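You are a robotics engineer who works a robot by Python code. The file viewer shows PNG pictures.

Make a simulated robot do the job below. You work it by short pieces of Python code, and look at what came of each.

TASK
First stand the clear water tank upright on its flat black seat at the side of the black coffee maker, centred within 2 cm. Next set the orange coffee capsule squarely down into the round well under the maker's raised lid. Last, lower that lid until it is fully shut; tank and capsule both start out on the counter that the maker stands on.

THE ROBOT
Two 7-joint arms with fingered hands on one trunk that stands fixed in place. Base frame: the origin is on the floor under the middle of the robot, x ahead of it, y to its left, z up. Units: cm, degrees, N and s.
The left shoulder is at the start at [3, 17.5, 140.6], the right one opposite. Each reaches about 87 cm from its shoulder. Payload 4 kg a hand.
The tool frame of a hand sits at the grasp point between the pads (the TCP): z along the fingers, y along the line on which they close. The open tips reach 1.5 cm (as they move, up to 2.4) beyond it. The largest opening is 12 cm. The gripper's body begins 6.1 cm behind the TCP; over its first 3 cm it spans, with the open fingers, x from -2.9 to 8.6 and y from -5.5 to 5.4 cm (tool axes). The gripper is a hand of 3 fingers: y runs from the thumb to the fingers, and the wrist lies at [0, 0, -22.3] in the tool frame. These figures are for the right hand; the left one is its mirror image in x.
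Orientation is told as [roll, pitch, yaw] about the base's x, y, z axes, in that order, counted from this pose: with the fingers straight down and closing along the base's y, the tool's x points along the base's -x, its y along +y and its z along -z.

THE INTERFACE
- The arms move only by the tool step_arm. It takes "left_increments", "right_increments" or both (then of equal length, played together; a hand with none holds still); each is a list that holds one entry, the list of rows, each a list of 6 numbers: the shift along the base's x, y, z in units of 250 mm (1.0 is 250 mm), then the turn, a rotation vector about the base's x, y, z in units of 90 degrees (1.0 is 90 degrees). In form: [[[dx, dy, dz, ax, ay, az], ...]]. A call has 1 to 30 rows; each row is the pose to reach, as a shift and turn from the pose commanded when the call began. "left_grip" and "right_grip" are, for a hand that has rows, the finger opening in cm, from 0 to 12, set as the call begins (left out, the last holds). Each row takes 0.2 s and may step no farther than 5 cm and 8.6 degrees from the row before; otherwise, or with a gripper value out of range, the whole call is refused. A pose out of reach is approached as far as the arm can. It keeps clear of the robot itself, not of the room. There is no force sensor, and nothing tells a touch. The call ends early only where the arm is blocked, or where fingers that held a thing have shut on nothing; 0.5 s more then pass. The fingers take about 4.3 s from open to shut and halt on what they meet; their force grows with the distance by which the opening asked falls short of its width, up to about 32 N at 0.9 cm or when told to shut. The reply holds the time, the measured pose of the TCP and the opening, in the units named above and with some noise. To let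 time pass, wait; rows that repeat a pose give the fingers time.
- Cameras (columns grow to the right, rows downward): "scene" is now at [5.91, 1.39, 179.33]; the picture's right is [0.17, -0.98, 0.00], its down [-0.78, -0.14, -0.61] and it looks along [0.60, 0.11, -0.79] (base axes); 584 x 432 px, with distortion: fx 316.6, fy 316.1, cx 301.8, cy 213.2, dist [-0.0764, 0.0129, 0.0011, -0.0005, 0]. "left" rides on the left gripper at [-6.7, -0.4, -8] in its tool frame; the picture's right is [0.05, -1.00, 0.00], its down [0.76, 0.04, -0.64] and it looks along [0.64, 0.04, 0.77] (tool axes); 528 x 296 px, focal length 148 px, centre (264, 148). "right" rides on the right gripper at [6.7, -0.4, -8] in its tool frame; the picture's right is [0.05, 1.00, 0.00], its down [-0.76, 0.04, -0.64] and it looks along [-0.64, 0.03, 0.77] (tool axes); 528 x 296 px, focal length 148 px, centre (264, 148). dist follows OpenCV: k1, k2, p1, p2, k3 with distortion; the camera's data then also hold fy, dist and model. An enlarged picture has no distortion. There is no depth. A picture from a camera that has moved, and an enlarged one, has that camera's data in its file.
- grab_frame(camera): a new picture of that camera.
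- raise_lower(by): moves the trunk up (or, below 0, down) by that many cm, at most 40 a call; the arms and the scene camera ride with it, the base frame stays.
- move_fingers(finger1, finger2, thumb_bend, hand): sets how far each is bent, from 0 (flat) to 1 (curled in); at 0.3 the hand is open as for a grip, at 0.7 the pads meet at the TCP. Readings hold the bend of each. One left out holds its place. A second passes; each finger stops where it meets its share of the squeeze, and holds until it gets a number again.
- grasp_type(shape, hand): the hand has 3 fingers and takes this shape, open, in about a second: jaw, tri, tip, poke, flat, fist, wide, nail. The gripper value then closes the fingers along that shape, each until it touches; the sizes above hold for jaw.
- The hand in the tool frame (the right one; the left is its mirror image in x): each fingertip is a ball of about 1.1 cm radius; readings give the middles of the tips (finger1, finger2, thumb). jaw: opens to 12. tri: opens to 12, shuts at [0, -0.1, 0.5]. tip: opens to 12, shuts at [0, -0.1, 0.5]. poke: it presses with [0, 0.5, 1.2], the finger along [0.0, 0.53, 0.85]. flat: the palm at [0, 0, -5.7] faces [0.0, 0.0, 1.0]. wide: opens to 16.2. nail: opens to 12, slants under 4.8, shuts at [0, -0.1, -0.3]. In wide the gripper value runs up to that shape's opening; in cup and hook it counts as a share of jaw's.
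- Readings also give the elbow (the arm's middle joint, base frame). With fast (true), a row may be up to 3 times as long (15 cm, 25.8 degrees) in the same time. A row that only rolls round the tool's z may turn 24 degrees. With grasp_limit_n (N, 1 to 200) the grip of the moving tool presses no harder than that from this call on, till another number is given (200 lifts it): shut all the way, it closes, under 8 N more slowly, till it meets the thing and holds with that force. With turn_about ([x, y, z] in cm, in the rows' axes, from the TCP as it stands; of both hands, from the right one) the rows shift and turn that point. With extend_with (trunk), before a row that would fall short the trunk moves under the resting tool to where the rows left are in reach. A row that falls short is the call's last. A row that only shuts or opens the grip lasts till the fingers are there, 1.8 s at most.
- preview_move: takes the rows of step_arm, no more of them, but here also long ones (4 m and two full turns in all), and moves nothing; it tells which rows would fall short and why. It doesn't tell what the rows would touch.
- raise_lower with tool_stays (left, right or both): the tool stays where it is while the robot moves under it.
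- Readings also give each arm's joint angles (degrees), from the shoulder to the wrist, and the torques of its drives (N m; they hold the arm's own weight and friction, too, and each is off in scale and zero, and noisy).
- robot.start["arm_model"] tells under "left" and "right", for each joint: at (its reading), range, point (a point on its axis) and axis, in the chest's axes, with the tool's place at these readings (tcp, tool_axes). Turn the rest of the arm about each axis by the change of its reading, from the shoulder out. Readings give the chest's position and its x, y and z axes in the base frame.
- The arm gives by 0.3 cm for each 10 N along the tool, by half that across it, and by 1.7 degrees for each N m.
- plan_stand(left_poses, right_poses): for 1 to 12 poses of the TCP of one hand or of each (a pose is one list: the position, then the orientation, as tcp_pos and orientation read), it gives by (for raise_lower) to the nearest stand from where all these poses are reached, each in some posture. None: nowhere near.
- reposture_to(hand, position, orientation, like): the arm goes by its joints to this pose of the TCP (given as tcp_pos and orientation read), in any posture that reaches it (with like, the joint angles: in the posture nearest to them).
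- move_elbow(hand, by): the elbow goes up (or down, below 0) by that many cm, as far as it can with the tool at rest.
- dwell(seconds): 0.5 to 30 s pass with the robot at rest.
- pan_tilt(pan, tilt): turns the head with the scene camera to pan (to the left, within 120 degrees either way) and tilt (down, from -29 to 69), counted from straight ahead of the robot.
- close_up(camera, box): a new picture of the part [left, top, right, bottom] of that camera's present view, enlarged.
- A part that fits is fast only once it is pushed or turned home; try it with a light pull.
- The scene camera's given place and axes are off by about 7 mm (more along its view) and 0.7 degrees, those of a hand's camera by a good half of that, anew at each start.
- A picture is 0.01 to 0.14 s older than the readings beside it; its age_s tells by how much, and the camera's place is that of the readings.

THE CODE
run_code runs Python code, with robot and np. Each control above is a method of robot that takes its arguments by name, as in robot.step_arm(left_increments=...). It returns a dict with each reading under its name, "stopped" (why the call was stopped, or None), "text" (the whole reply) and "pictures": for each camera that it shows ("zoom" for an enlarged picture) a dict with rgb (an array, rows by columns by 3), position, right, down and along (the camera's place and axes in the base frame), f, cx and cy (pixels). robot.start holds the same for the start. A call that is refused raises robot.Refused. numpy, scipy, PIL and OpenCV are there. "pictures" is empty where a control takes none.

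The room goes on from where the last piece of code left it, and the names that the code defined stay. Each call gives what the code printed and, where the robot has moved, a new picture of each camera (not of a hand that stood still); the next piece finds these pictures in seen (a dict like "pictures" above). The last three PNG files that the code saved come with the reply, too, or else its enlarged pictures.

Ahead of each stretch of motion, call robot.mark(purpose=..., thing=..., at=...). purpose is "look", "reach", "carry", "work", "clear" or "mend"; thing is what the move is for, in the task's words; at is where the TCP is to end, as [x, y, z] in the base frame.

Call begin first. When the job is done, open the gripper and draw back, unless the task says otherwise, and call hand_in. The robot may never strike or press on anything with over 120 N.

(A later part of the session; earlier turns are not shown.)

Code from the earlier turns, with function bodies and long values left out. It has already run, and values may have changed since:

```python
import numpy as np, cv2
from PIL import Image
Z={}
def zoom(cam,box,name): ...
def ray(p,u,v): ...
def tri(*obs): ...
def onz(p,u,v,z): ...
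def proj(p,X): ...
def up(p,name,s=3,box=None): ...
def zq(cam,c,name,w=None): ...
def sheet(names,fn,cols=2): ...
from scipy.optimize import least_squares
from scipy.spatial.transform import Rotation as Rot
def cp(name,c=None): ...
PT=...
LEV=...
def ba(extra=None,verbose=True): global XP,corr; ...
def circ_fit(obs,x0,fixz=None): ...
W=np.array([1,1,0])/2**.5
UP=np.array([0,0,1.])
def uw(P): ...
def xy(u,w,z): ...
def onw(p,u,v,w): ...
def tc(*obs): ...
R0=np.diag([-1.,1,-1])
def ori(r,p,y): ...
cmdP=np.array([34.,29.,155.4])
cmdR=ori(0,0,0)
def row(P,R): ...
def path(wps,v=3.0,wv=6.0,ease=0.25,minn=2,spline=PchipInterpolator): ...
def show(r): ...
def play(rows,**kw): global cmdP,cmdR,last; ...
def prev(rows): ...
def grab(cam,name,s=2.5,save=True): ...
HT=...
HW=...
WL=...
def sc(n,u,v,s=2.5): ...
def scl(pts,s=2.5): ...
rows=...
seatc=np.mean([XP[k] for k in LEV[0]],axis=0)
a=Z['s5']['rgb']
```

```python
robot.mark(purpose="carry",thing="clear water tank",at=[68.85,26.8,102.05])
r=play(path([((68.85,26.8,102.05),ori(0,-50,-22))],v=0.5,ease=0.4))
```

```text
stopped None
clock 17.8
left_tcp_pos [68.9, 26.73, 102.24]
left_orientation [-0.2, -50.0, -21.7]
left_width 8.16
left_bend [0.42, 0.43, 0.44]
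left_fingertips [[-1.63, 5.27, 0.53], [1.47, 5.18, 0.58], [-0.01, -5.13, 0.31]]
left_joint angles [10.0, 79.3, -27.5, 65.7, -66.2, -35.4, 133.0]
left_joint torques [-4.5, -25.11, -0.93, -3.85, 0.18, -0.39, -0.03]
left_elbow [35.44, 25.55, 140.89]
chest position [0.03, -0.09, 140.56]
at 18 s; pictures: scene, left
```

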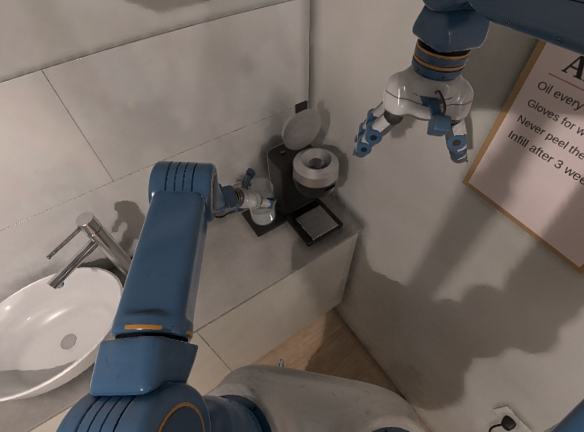

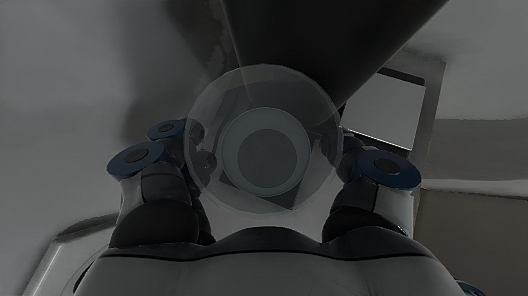

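```python
robot.mark(purpose="clear",thing="clear water tank",at=[61.5,29.7,108.8])
r=play([[0]*6],left_grip=10.8)
assert r['left_width']>10.2
r=play(path([((61.5,29.7,108.8),ori(0,-49,-21))],v=2.4,ease=0.35))
for psi in (60,80):
  for th in (11,12.5):
    prev([row(*a) for a in [((52.5,35,110),ori(0,-32,20)),((45.5,45.5,104),ori(0,-15,psi-8)),((44.7,49,98),ori(0,-th,psi)),((44.7,49.3,92.5),ori(0,-th,psi)),((45,47,104),ori(0,-th,psi)),((52,28,122),ori(0,-th,30)),((70.5,9,125),ori(0,-th,-7)),((70.5,9,120.8),ori(0,-th,-7))]])
zq('scene',(262,205),'s6');zq('right',(335,115),'r6');sheet(['s6','r6'],'a');grab('left','l6')
```

```text
stopped None
clock 19.2
left_tcp_pos [68.88, 26.9, 101.94]
left_orientation [0.0, -49.8, -21.8]
left_width 10.85
left_bend [0.34, 0.34, 0.34]
left_fingertips [[-1.49, 6.46, 0.5], [1.47, 6.34, 0.48], [0.0, -6.67, 0.36]]
left_joint angles [10.1, 79.6, -27.5, 65.5, -66.0, -35.3, 132.6]
left_joint torques [-5.34, -26.01, -0.46, -4.33, 0.44, -0.74, 0.0]
left_elbow [35.59, 25.25, 140.71]
chest position [0.06, -0.08, 140.55]
stopped None
clock 21.0
left_tcp_pos [61.5, 29.79, 108.85]
left_orientation [0.3, -49.0, -21.5]
left_width 10.86
left_bend [0.34, 0.34, 0.34]
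left_fingertips [[-1.49, 6.46, 0.5], [1.47, 6.34, 0.48], [0.0, -6.67, 0.36]]
left_joint angles [7.1, 62.6, -30.8, 92.3, -61.3, -42.0, 120.1]
left_joint torques [-4.41, -23.06, -0.9, -3.75, 0.28, -0.79, 0.04]
left_elbow [33.42, 27.0, 150.44]
chest position [0.14, -0.04, 140.68]
8 every row is in reach
left fingertips at the last pose, as now bent (base frame): [[72.8, 15.3, 120.6], [69.9, 15.6, 120.0], [69.7, 2.5, 120.5]]
8 every row is in reach
left fingertips at the last pose, as now bent (base frame): [[72.9, 15.3, 120.6], [69.9, 15.6, 120.0], [69.8, 2.5, 120.5]]
8 every row is in reach
left fingertips at the last pose, as now bent (base frame): [[72.8, 15.3, 120.6], [69.9, 15.6, 120.0], [69.7, 2.5, 120.5]]
8 every row is in reach
left fingertips at the last pose, as now bent (base frame): [[72.9, 15.3, 120.6], [69.9, 15.6, 120.0], [69.8, 2.5, 120.5]]
at 21 s; pictures: scene, left, a.png, l6.png
```

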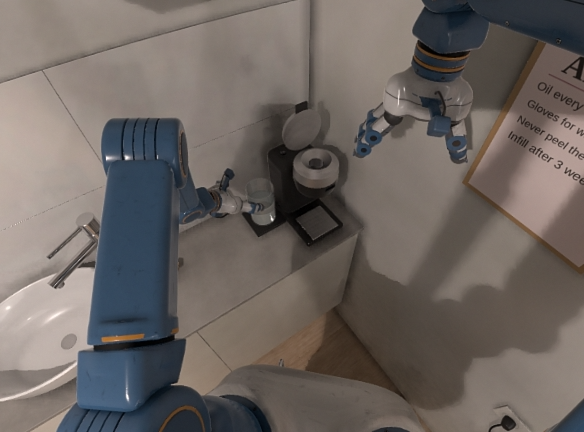

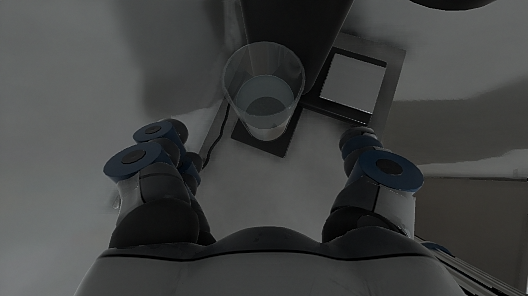

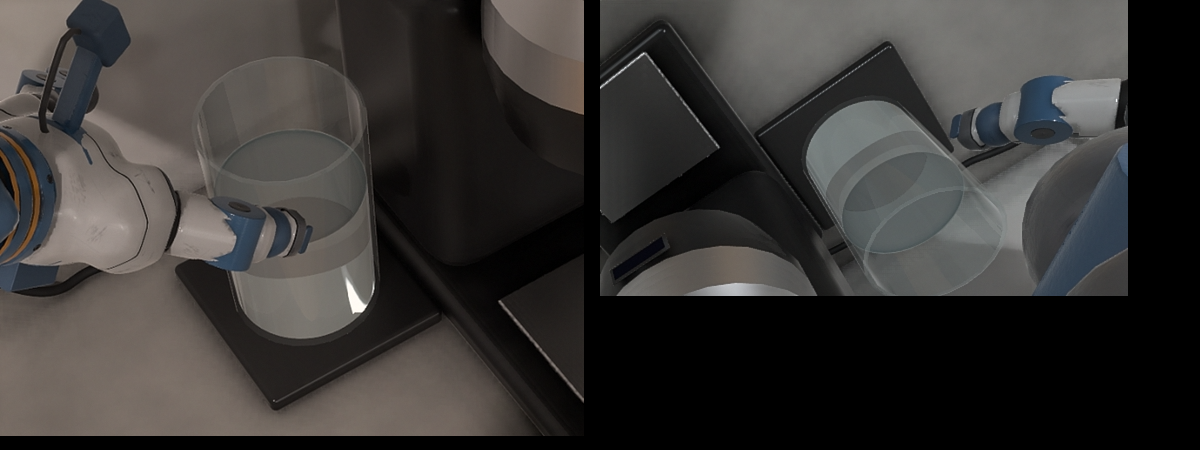

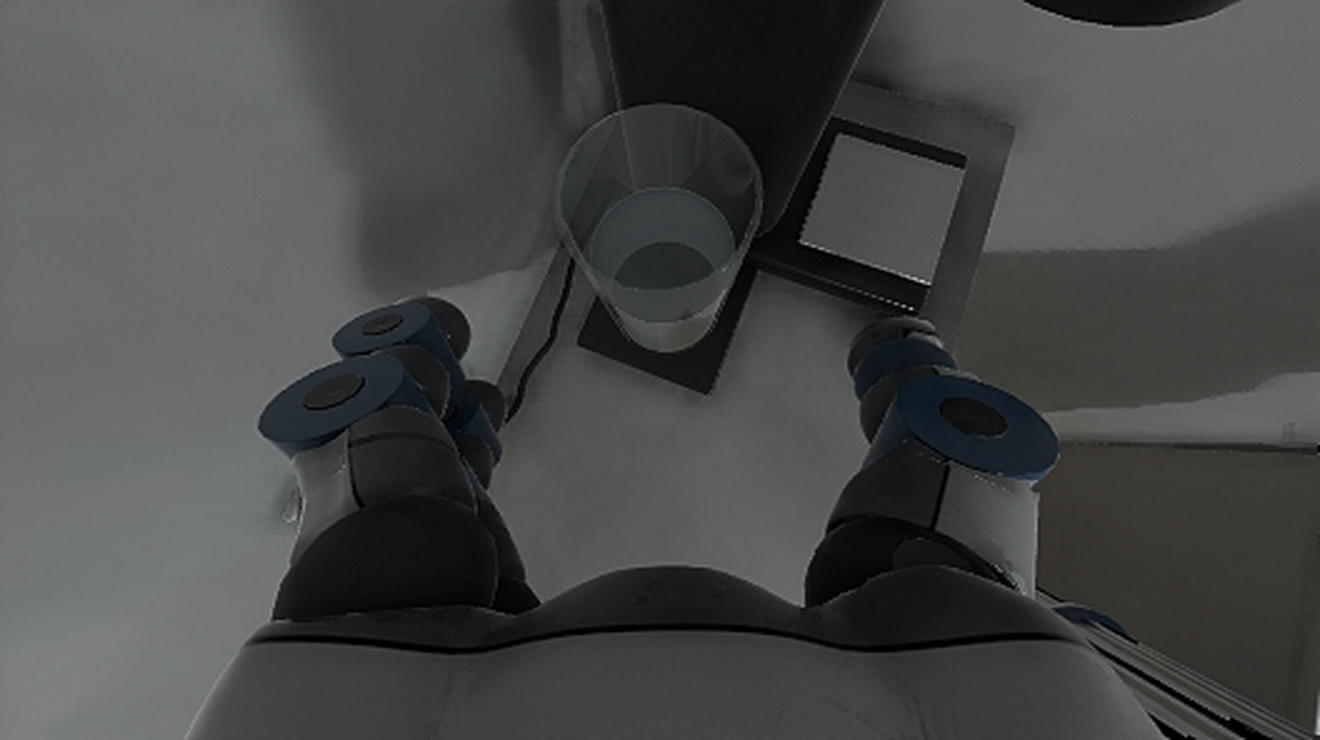

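```python
print('tank bottom',circ_fit({'s6':[(243,316),(270,339),(305,346),(350,333),(378,295)],'r6':[(204,160),(220,120),(262,96),(300,103)]},[69,26,91,4.4],fixz=90.3),seatc)
def toolpts():
    P=[]
    for x in (-3.2,3.2):
        for y in (-7.6,7.6):
            for z in (-4,0):P.append((x if y>0 else x/2,y,z))
        for y in (-5.5,5.5):
            for z in (-6,-11):P.append((x*1.4,y,z))
    for y in (-2,1.5):
        for z in (-6.5,-10.5):P.append((-8.8,y,z))
    for a in range(0,360,30):
        for z in (-17,-22,-27):P.append((5.5*np.cos(np.radians(a)),5.5*np.sin(np.radians(a)),z))
    return np.array(P)
def poses(rows):return [(cmdP+r[:3]*25,Rot.from_rotvec(np.radians(r[3:]*90))*cmdR) for r in np.array(rows)]
def t2b(P,R,q):return np.array(P)+(R.as_matrix()@R0@np.array(q,float).T).T
TH=11.5
rows=path([((53.5,34.5,109),ori(0,-33,12)),((46.5,44,104.5),ori(0,-16,57)),((44.6,48.8,98),ori(0,-TH,72))],v=2.6,wv=6.5,ease=0.22)
H=np.vstack([t2b(P,R,toolpts()) for P,R in poses(rows)])
dt=np.hypot(H[:,0]-38.4,H[:,1]-58.2).min()-2.3;dw=78.8-(H@W).max();print(len(rows),'tap',dt,'wall',dw)
assert dt>2 and dw>3
robot.mark(purpose="reach",thing="orange coffee capsule",at=[44.7,49.2,92.6])
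r=play(rows,left_grip=5.6)
grab('left','l7')
```

```text
tank bottom (array([69.37, 26.42, 91.  ,  4.11]), np.float64(0.084)) [69.45 26.46 90.21]
21 tap 1.7696148513972343 wall 5.3194436002467285
Traceback (most recent call last):
  File "code22", line 21, in <module>
    assert dt>2 and dw>3
           ^^^^^^^^^^^^^
AssertionError
at 21 s; pictures: none, as the robot has not moved
```

```python
PS=82
rows=path([((53.5,34.5,109),ori(0,-33,14)),((46.8,43.7,104.5),ori(0,-16,64)),((44.7,48.8,98),ori(0,-TH,PS))],v=2.6,wv=6.8,ease=0.22)
H=np.vstack([t2b(P,R,toolpts()) for P,R in poses(rows)])
dt=np.hypot(H[:,0]-38.4,H[:,1]-58.2).min()-2.3;dw=78.8-(H@W).max();print(len(rows),'tap',dt,'wall',dw)
assert dt>2 and dw>3
assert 'every row' in robot.preview_move(left_increments=[rows.tolist()])['text']
robot.mark(purpose="reach",thing="orange coffee capsule",at=[44.7,49.2,92.6])
r=play(rows,left_grip=5.6)
grab('left','l7')
```

```text
22 tap 2.996236291779029 wall 5.629927477402376
stopped None
clock 25.9
left_tcp_pos [44.7, 48.92, 98.01]
left_orientation [0.0, -11.6, 81.8]
left_width 5.62
left_bend [0.52, 0.51, 0.51]
left_fingertips [[-1.47, 3.82, 0.37], [1.59, 3.88, 0.42], [0.06, -3.93, 0.28]]
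left_joint angles [21.2, 65.8, -27.4, 81.3, -4.8, 17.5, 146.8]
left_joint torques [-4.25, -23.21, -1.63, -2.92, -0.13, -0.22, 0.02]
left_elbow [31.88, 33.73, 146.21]
chest position [0.06, -0.05, 140.5]
at 26 s; pictures: scene, left, l7.png
```

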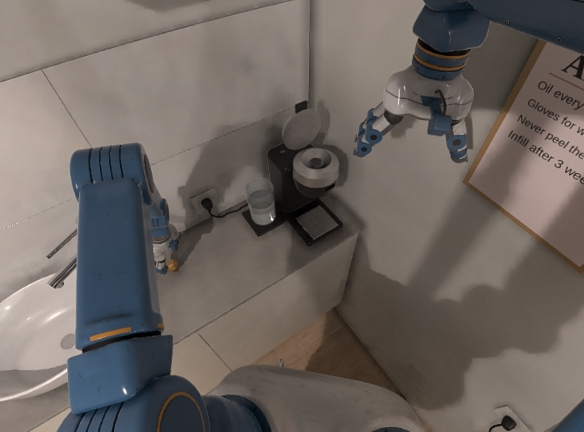

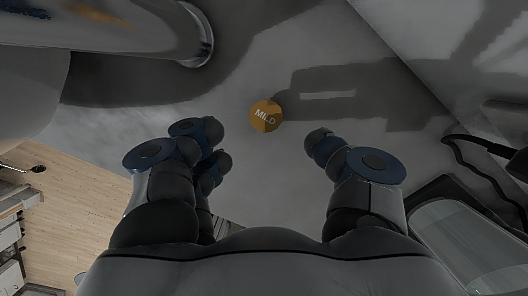

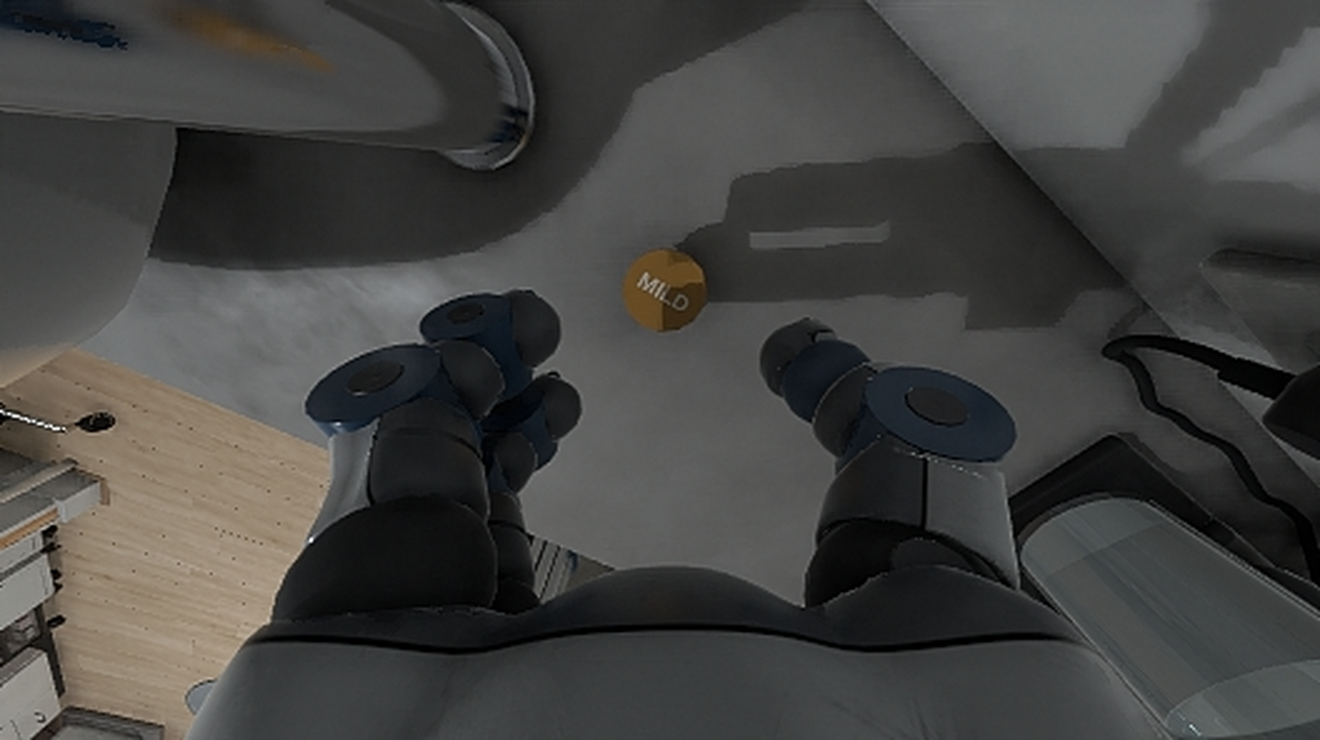

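```python
r7=r
zq('left',(266,116),'l7_cap');zq('left',(265,142),'l7_tips',w=160);zq('scene',(172,255),'s7');zq('right',(425,68),'r7')
sheet(['l7_cap','l7_tips','s7','r7'],'a')
def orange(n,smin=90):
    hsv=cv2.cvtColor(cv2.GaussianBlur(Z[n]['rgb'],(3,3),0),cv2.COLOR_RGB2HSV)
    m=((hsv[...,0]>8)&(hsv[...,0]<25)&(hsv[...,1]>smin)&(hsv[...,2]>30)).astype(np.uint8)
    c=max(cv2.findContours(m,cv2.RETR_EXTERNAL,cv2.CHAIN_APPROX_NONE)[0],key=cv2.contourArea)
    return c[:,0].astype(float)
CO={n:orange(n)[::8] for n in ['l7_cap','l1_tank','l_tank']}
print(circ_fit(CO,[44.7,49.3,92,1.85]))
for n in CO:print(n,circ_fit({n:CO[n]},[44.7,49.3,92,1.85],fixz=92.0))
tips=t2b(r['left_tcp_pos'],ori(*r['left_orientation']),r['left_fingertips']);print(tips)
for n in ['l7_tips','s7','r7']:print(n,proj(cp(n),tips))
```

```text
(array([44.92, 49.38, 91.63,  1.85]), np.float64(0.093))
l7_cap (array([45.05, 49.49, 92.  ,  1.81]), np.float64(0.014))
l1_tank (array([44.83, 49.26, 92.  ,  1.83]), np.float64(0.025))
l_tank (array([44.73, 49.29, 92.  ,  1.82]), np.float64(0.019))
[[41.14 50.96 97.94]
 [40.65 48.02 97.28]
 [48.59 48.36 97.72]]
l7_tips [[ 76.01 115.27]
 [109.8  213.87]
 [427.63 156.87]]
s7 [[200.73 274.96]
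 [256.62 299.43]
 [315.02 159.05]]
r7 [[394.52  36.55]
 [337.98  21.33]
 [244.05 182.91]]
at 26 s; pictures: a.png
```

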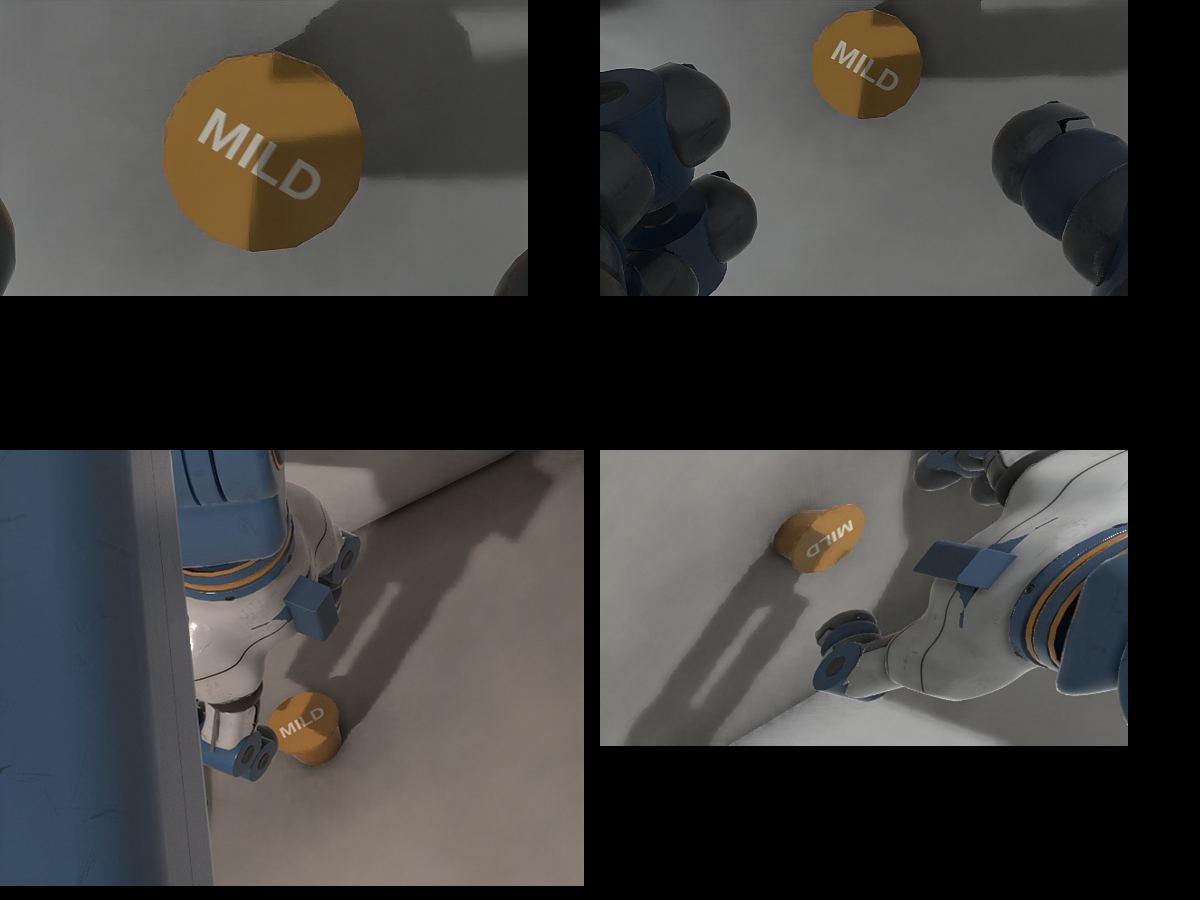

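```python
PT['cap'].append(('l7_cap',263.5,152));ba(verbose=False);print(XP['cap'],XP['wellin'])
robot.mark(purpose="reach",thing="orange coffee capsule",at=[45.1,49.35,92.2])
r=play(path([((45.05,49.3,95),ori(0,-TH,PS)),((45.1,49.35,92.2),ori(0,-TH,PS))],v=1.5,ease=0.35))
zq('left',(265,140),'l8_tips',w=160);zq('scene',(172,262),'s8');zq('right',(420,60),'r8');grab('left','l8',save=False)
sheet(['l8','l8_tips','s8','r8'],'a')
for z in (91.6,91.8,92):print(z,circ_fit({'l8_tips':orange('l8_tips')[::8]},[44.7,49.3,92,1.85],fixz=z))
tips=t2b(r['left_tcp_pos'],ori(*r['left_orientation']),r['left_fingertips']);print(tips)
```

```text
[[ 0.02  0.25  0.6   0.07 -0.25 -0.23]
 [ 0.11  0.06  0.41 -0.07 -0.46  0.21]
 [-0.2  -0.09 -0.33  0.24  0.    0.18]] 12.438197215580091
[44.83 49.56 91.73] [ 70.68   9.21 117.66]
stopped None
clock 27.7
left_tcp_pos [44.87, 49.32, 92.2]
left_orientation [0.1, -11.6, 81.8]
left_width 5.62
left_bend [0.52, 0.51, 0.51]
left_fingertips [[-1.47, 3.82, 0.37], [1.59, 3.88, 0.42], [0.06, -3.93, 0.28]]
left_joint angles [24.8, 75.2, -26.6, 71.6, -3.2, 17.4, 146.4]
left_joint torques [-4.62, -24.74, -1.69, -2.87, -0.11, -0.21, 0.06]
left_elbow [32.1, 33.7, 140.37]
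chest position [0.05, -0.05, 140.5]
91.6 (array([44.71, 49.28, 92.  ,  1.88]), np.float64(0.021))
91.8 (array([44.73, 49.37, 92.22,  1.84]), np.float64(0.021))
92 (array([44.76, 49.47, 92.  ,  1.81]), np.float64(0.02))
[[41.3  51.36 92.14]
 [40.82 48.41 91.48]
 [48.76 48.76 91.91]]
at 28 s; pictures: scene, left, a.png
```

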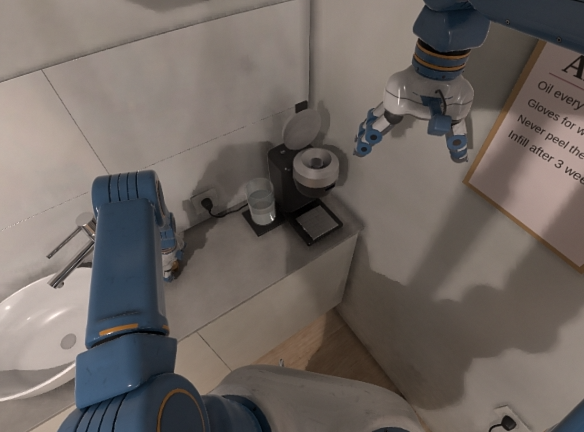

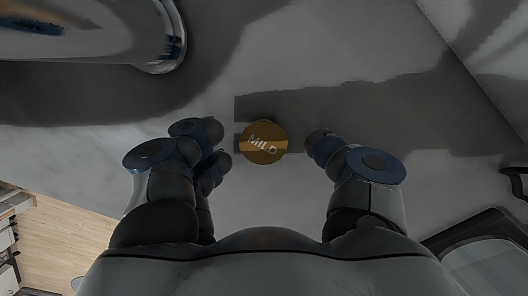

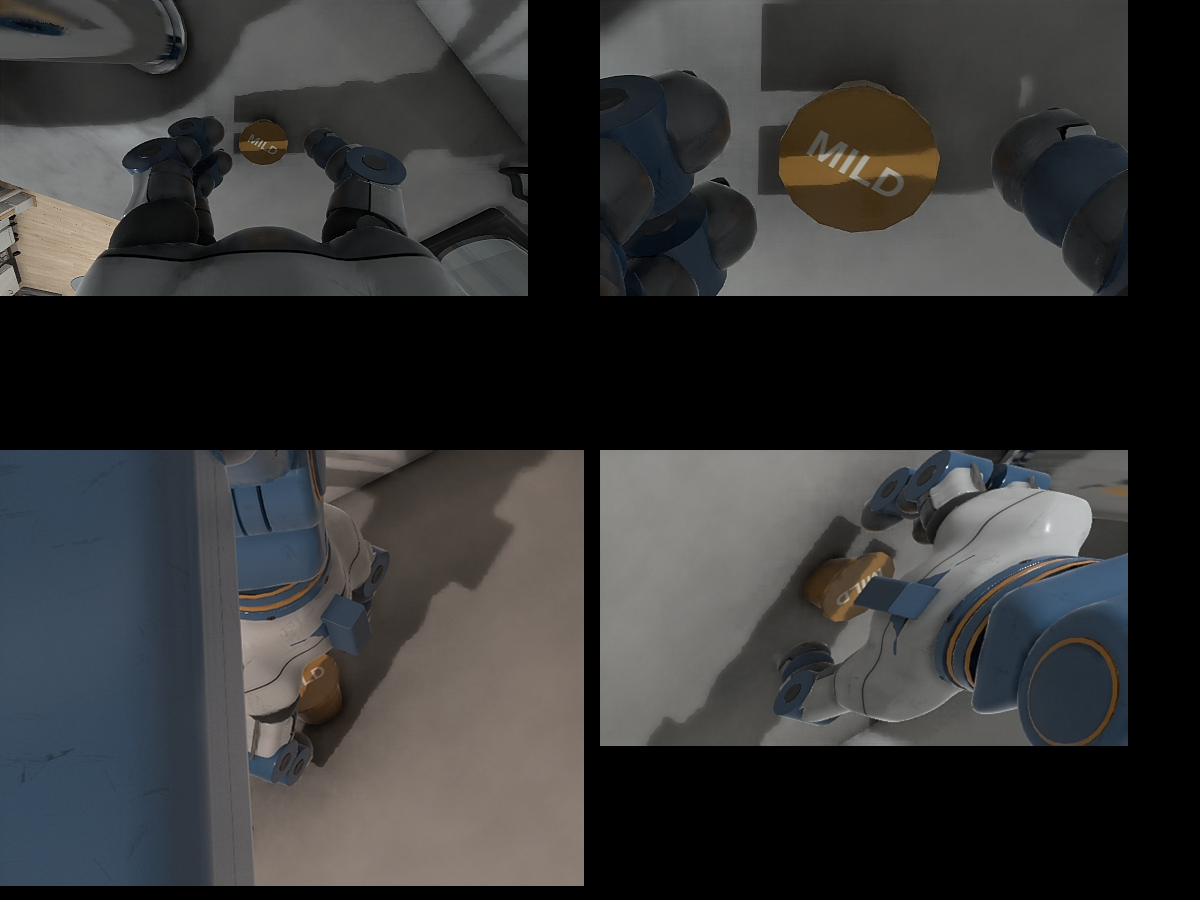

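```python
robot.mark(purpose="reach",thing="orange coffee capsule",at=[45.1,49.35,92.2])
r=play([[0]*6],left_grip=0,grasp_limit_n=5)
zq('left',(265,140),'l9_tips',w=160);zq('scene',(172,262),'s9');zq('right',(420,60),'r9');grab('left','l9',save=False)
sheet(['l9','l9_tips','s9','r9'],'a')
```

```text
stopped None
clock 30.5
left_tcp_pos [44.97, 49.29, 92.27]
left_orientation [0.1, -11.6, 81.8]
left_width 2.56
left_bend [0.59, 0.6, 0.63]
left_fingertips [[-1.54, 2.66, 0.56], [1.6, 2.58, 0.51], [0.1, -2.14, 0.24]]
left_joint angles [24.8, 75.3, -26.7, 71.4, -3.2, 17.5, 146.4]
left_joint torques [-4.54, -23.55, -1.62, -3.13, -0.07, -0.16, 0.04]
left_elbow [32.19, 33.76, 140.37]
chest position [0.04, -0.06, 140.5]
at 31 s; pictures: scene, left, a.png
```

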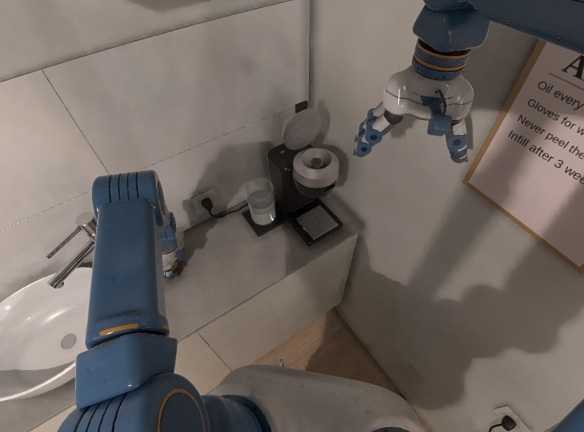

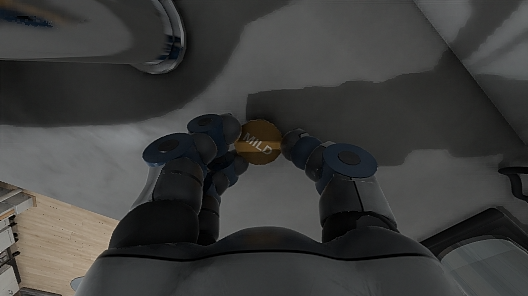

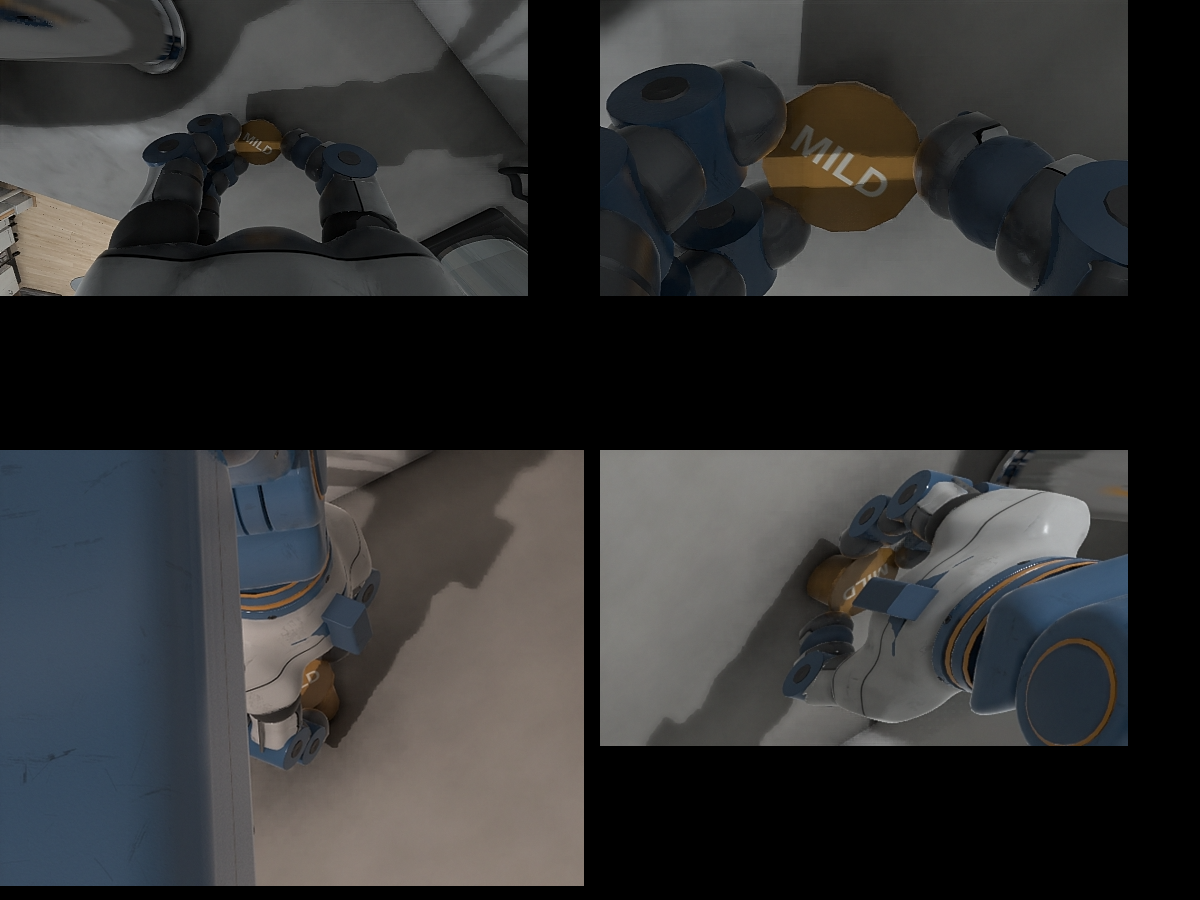

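```python
robot.mark(purpose="carry",thing="orange coffee capsule",at=[70.5,8.7,120.6])
rows=path([((45.2,49,97),ori(0,-TH,PS)),((49.5,38.5,112),ori(0,-TH,56)),((58,22,123),ori(0,-TH,18))],v=3.0,wv=6.5,ease=0.28)
assert 'every row' in robot.preview_move(left_increments=[rows.tolist()])['text']
r=play(rows);r10=r
def look(tag,X=None):
    X=np.array(last['left_tcp_pos']) if X is None else X
    grab('scene','s'+tag,save=False);grab('right','r'+tag,save=False);grab('left','l'+tag,save=False)
    zq('left',(265,140),'l'+tag+'z',w=160);zq('scene',proj(cp('s'+tag),X)[0],'s'+tag+'z');zq('right',proj(cp('r'+tag),X)[0],'r'+tag+'z')
    sheet(['l'+tag,'l'+tag+'z','s'+tag+'z','r'+tag+'z'],'a')
look('10')
```

```text
stopped None
clock 35.5
left_tcp_pos [58.07, 22.04, 123.06]
left_orientation [0.3, -11.5, 17.8]
left_width 2.4
left_bend [0.61, 0.62, 0.63]
left_fingertips [[-1.47, 2.44, 0.35], [1.44, 2.27, 0.32], [-0.03, -2.04, 0.35]]
left_joint angles [-8.4, 43.1, -15.1, 87.9, -20.4, 39.4, 119.0]
left_joint torques [-4.35, -20.46, 1.26, -5.36, 0.0, -0.15, 0.06]
left_elbow [28.11, 22.33, 161.83]
chest position [0.04, -0.05, 140.5]
at 35 s; pictures: scene, left, a.png
```

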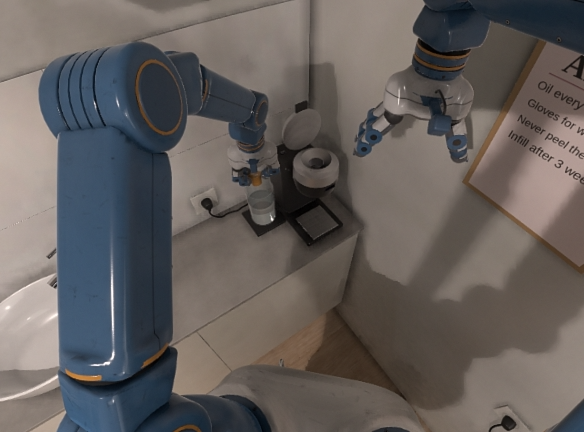

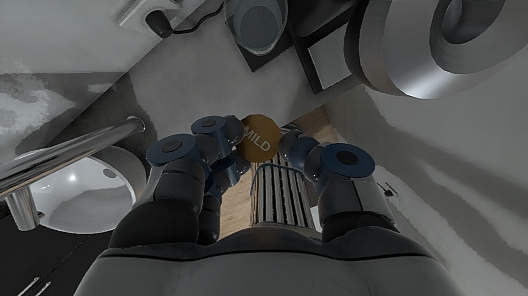

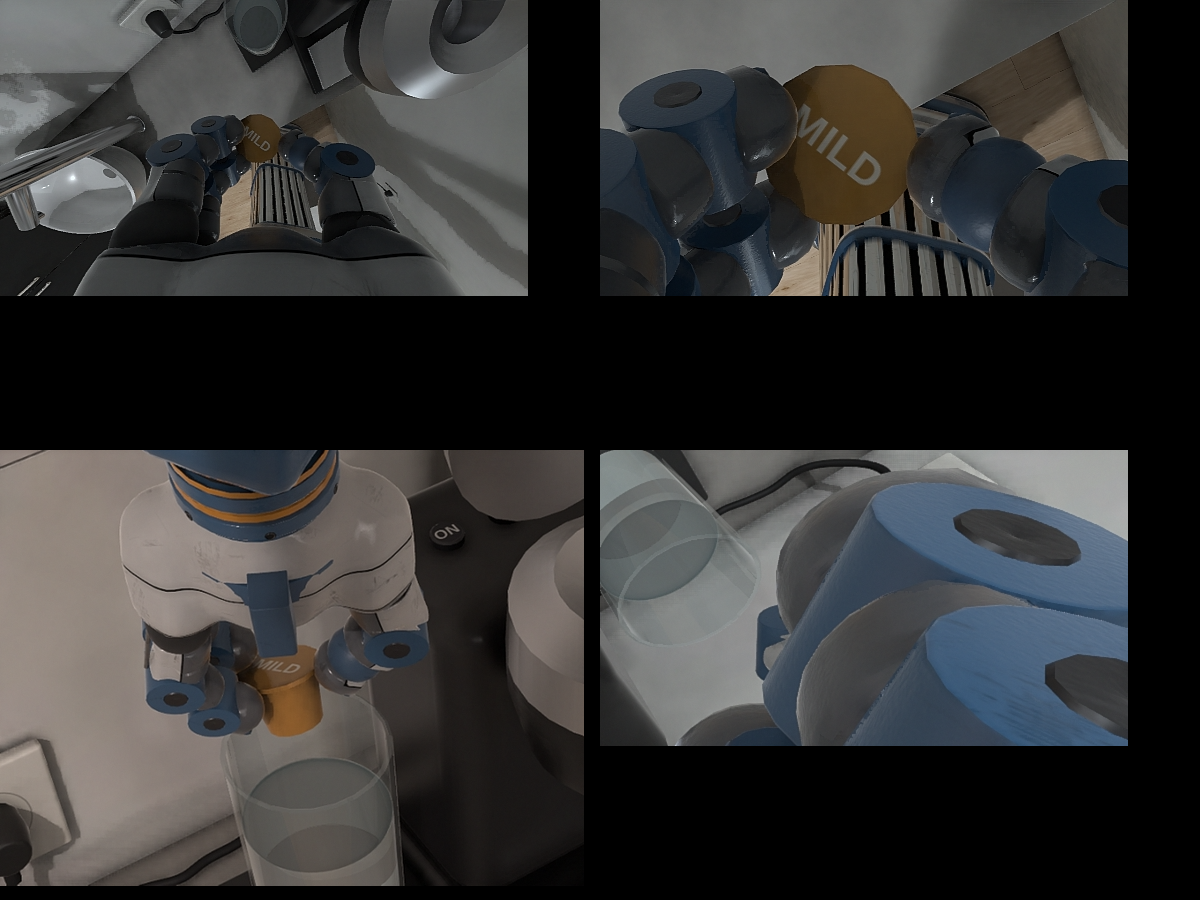

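```python
zq('left',(259,139),'l10c',w=100);zq('scene',proj(cp('s10'),np.array(last['left_tcp_pos'])-[0,0,1])[0],'s10c',w=60)
def br(n,g=2.):return np.clip(Z[n]['rgb']*g,0,255).astype(np.uint8)
up(br('l10c'),'a',2);up(br('s10c',1.4),'b',2);up(br('l7_cap',1.5),'c',2)
```

```text
at 35 s; pictures: a.png, b.png, c.png
```

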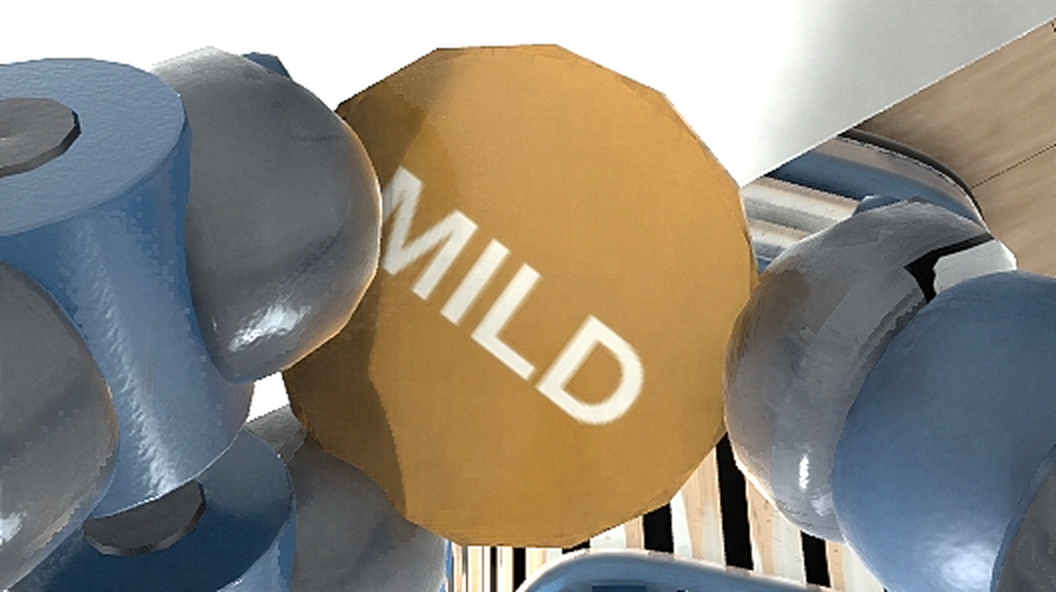

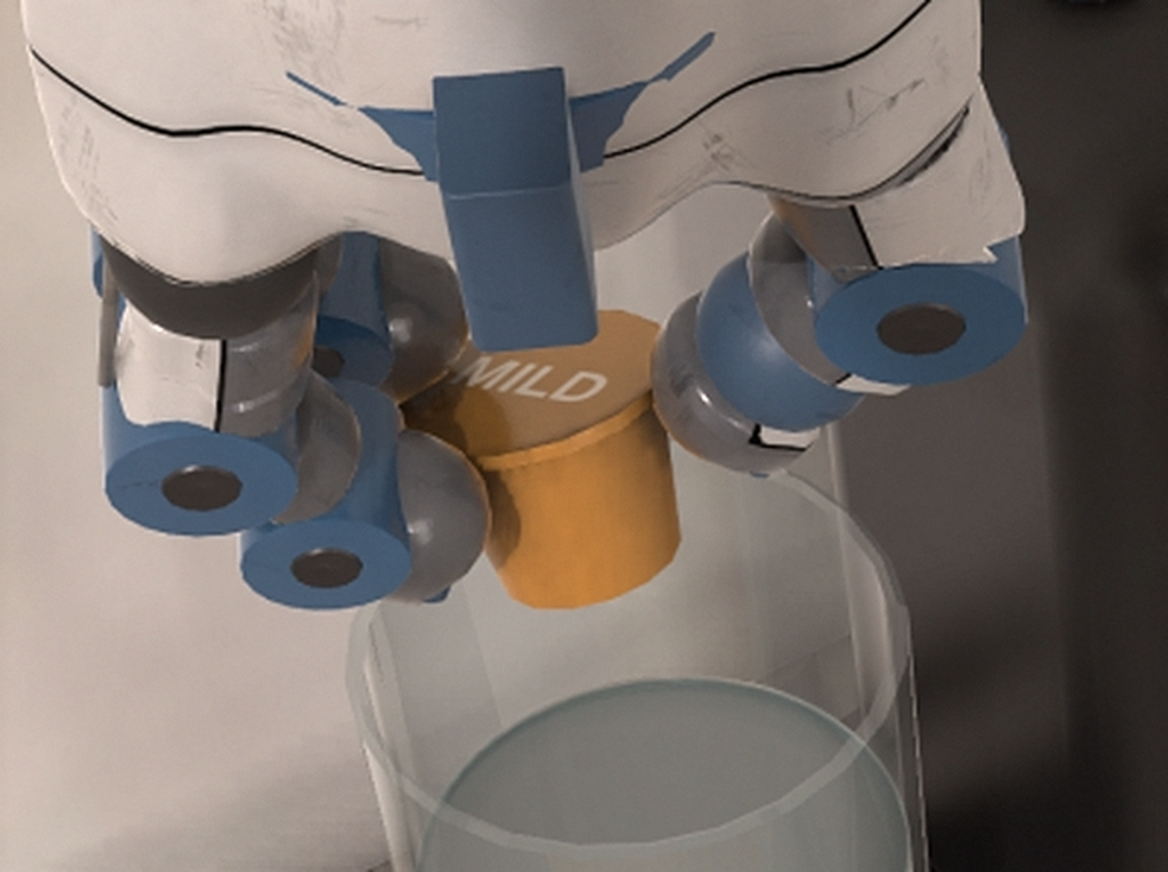

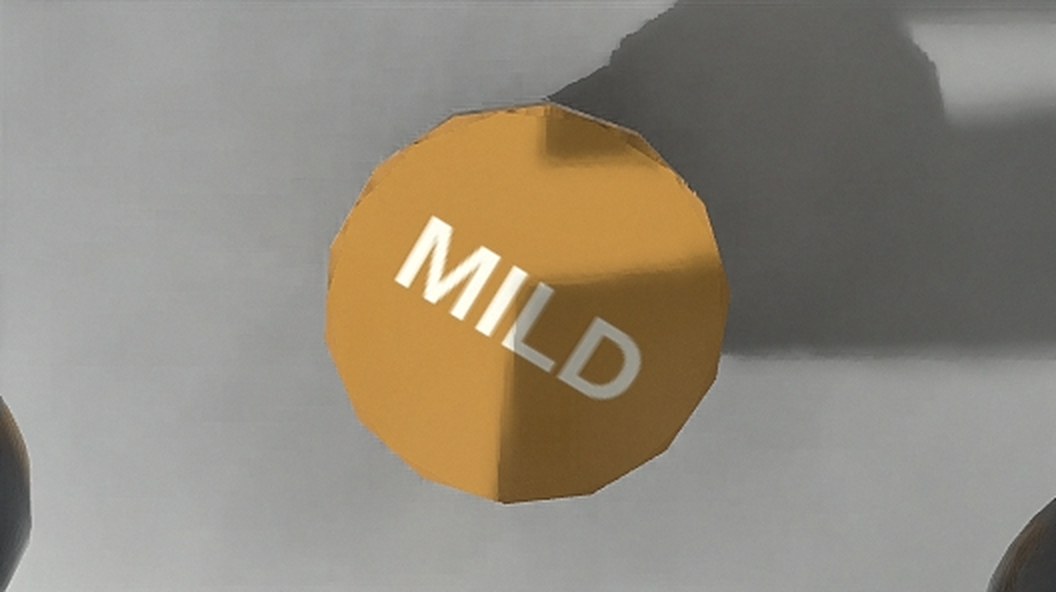

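```python
ref=scl([(433,215),(499,256),(463,321),(527,273),(489,337),(555,290),(503,344),(549,373),(597,316),(556,376),(548,102),(637,133),(702,202),(668,450),(592,494),(504,503),(325,335),(455,116),(394,281)],2)
Q=np.array([onz(cp('l7_cap'),u,v,91.8) for u,v in ref]);c0=circ_fit({'l7_cap':CO['l7_cap']},[44.7,49.3,92,1.85],fixz=91.8)[0];Q-=[c0[0],c0[1],91.8];print(c0)
oL=np.array(scl([(402,166),(476,224),(425,300),(510,250),(457,325),(543,277),(471,335),(527,380),(591,314),(535,386),(555,44),(665,93),(740,188),(668,502),(565,548),(458,545),(283,375),(440,48)],2))
iS=[0,18,8,9,6];oS=np.array(scl([(477,354),(461,387),(578,367),(561,400),(528,396)],2))
edS=scl([(660,322),(610,308),(478,456),(535,451),(597,428),(648,395),(402,405)],2)
def capres(x,useS=1):
    R=Rot.from_rotvec(x[3:6]);X=x[:3]+R.apply(Q)
    r=list((proj(cp('l10c'),X[:18])-oL).ravel())+list(useS*(proj(cp('s10c'),X[iS])+x[6:8]-oS).ravel())
    n=R.apply([0,0,1])
    for u,v in edS:
        o,d=ray(cp('s10c'),u-x[6],v-x[7]);P=o+d*((x[:3]-o)@n)/(d@n);r.append(useS*25*(np.linalg.norm(P-x[:3])-1.85))
    return r+list(x[6:8]/10)
Rm=ori(*r10['left_orientation']).as_matrix()@R0
for useS in (0,1):
    s=least_squares(capres,[58,22.3,123,-0.2,0,-1.2,0,0],args=(useS,));n=Rot.from_rotvec(s.x[3:6]).apply([0,0,1])
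    capT=Rm.T@(s.x[:3]-r10['left_tcp_pos']);capN=Rm.T@n
    print(s.x,np.std(s.fun),'n',n,'tilt',np.degrees(np.arccos(n[2])),'tool',capT,capN)
def ring(c,n,r,k=40):
    n=np.array(n,float);a=np.cross(n,[1,.1,0]);a/=np.linalg.norm(a);b=np.cross(n,a);t=np.linspace(0,2*np.pi,k)
    return np.array(c)+r*(np.outer(np.cos(t),a)+np.outer(np.sin(t),b))
def overlay(nm,curves,fn,s=2,g=1.4):
    im=cv2.resize(br(nm,g),None,fx=s,fy=s,interpolation=cv2.INTER_CUBIC)
    for C in curves:
        for u,v in (proj(cp(nm),C)+.5)*s-.5:cv2.circle(im,(int(round(u)),int(round(v))),1,(0,255,0),-1)
    Image.fromarray(im).save(fn+'.png')
overlay('s10c',[ring(s.x[:3],n,1.85),ring(s.x[:3]-2.7*n,n,1.2)],'a')
for k,o in dict(top=HT,wide=HW,well=WL).items():print(k,circ_fit(o,[70,9,119,4]))
wl=circ_fit(WL,[70,9,119,4])[0]
overlay('s_well',[ring(wl[:3],UP,wl[3]),ring(wl[:3]-2.7*UP,UP,wl[3])],'b')
overlay('l10',[ring(wl[:3],UP,wl[3]),ring(wl[:3]+1.55*UP,UP,4.24),ring(wl[:3],UP,6.42)],'c',s=2.5,g=1.8)
```

```text
[44.81 49.5  92.    1.83]
[ 58.43  22.97 122.56  -0.59   0.17  -1.09   0.     0.  ] 4.836267616301912 n [0.41 0.36 0.84] tilt 33.30066288788602 tool [-0.52  0.77  0.62] [-0.66  0.23 -0.72]
[ 58.39  22.95 122.51  -0.37   0.08  -1.14   1.12  -8.08] 5.204686927775182 n [0.25 0.24 0.94] tilt 20.534125094196767 tool [-0.46  0.77  0.66] [-0.49  0.16 -0.85]
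top (array([ 70.74,   9.23, 119.22,   4.23]), np.float64(0.047))
wide (array([ 70.75,   9.22, 117.67,   6.41]), np.float64(0.039))
well (array([ 70.73,   9.21, 117.69,   2.07]), np.float64(0.041))
at 35 s; pictures: a.png, b.png, c.png
```

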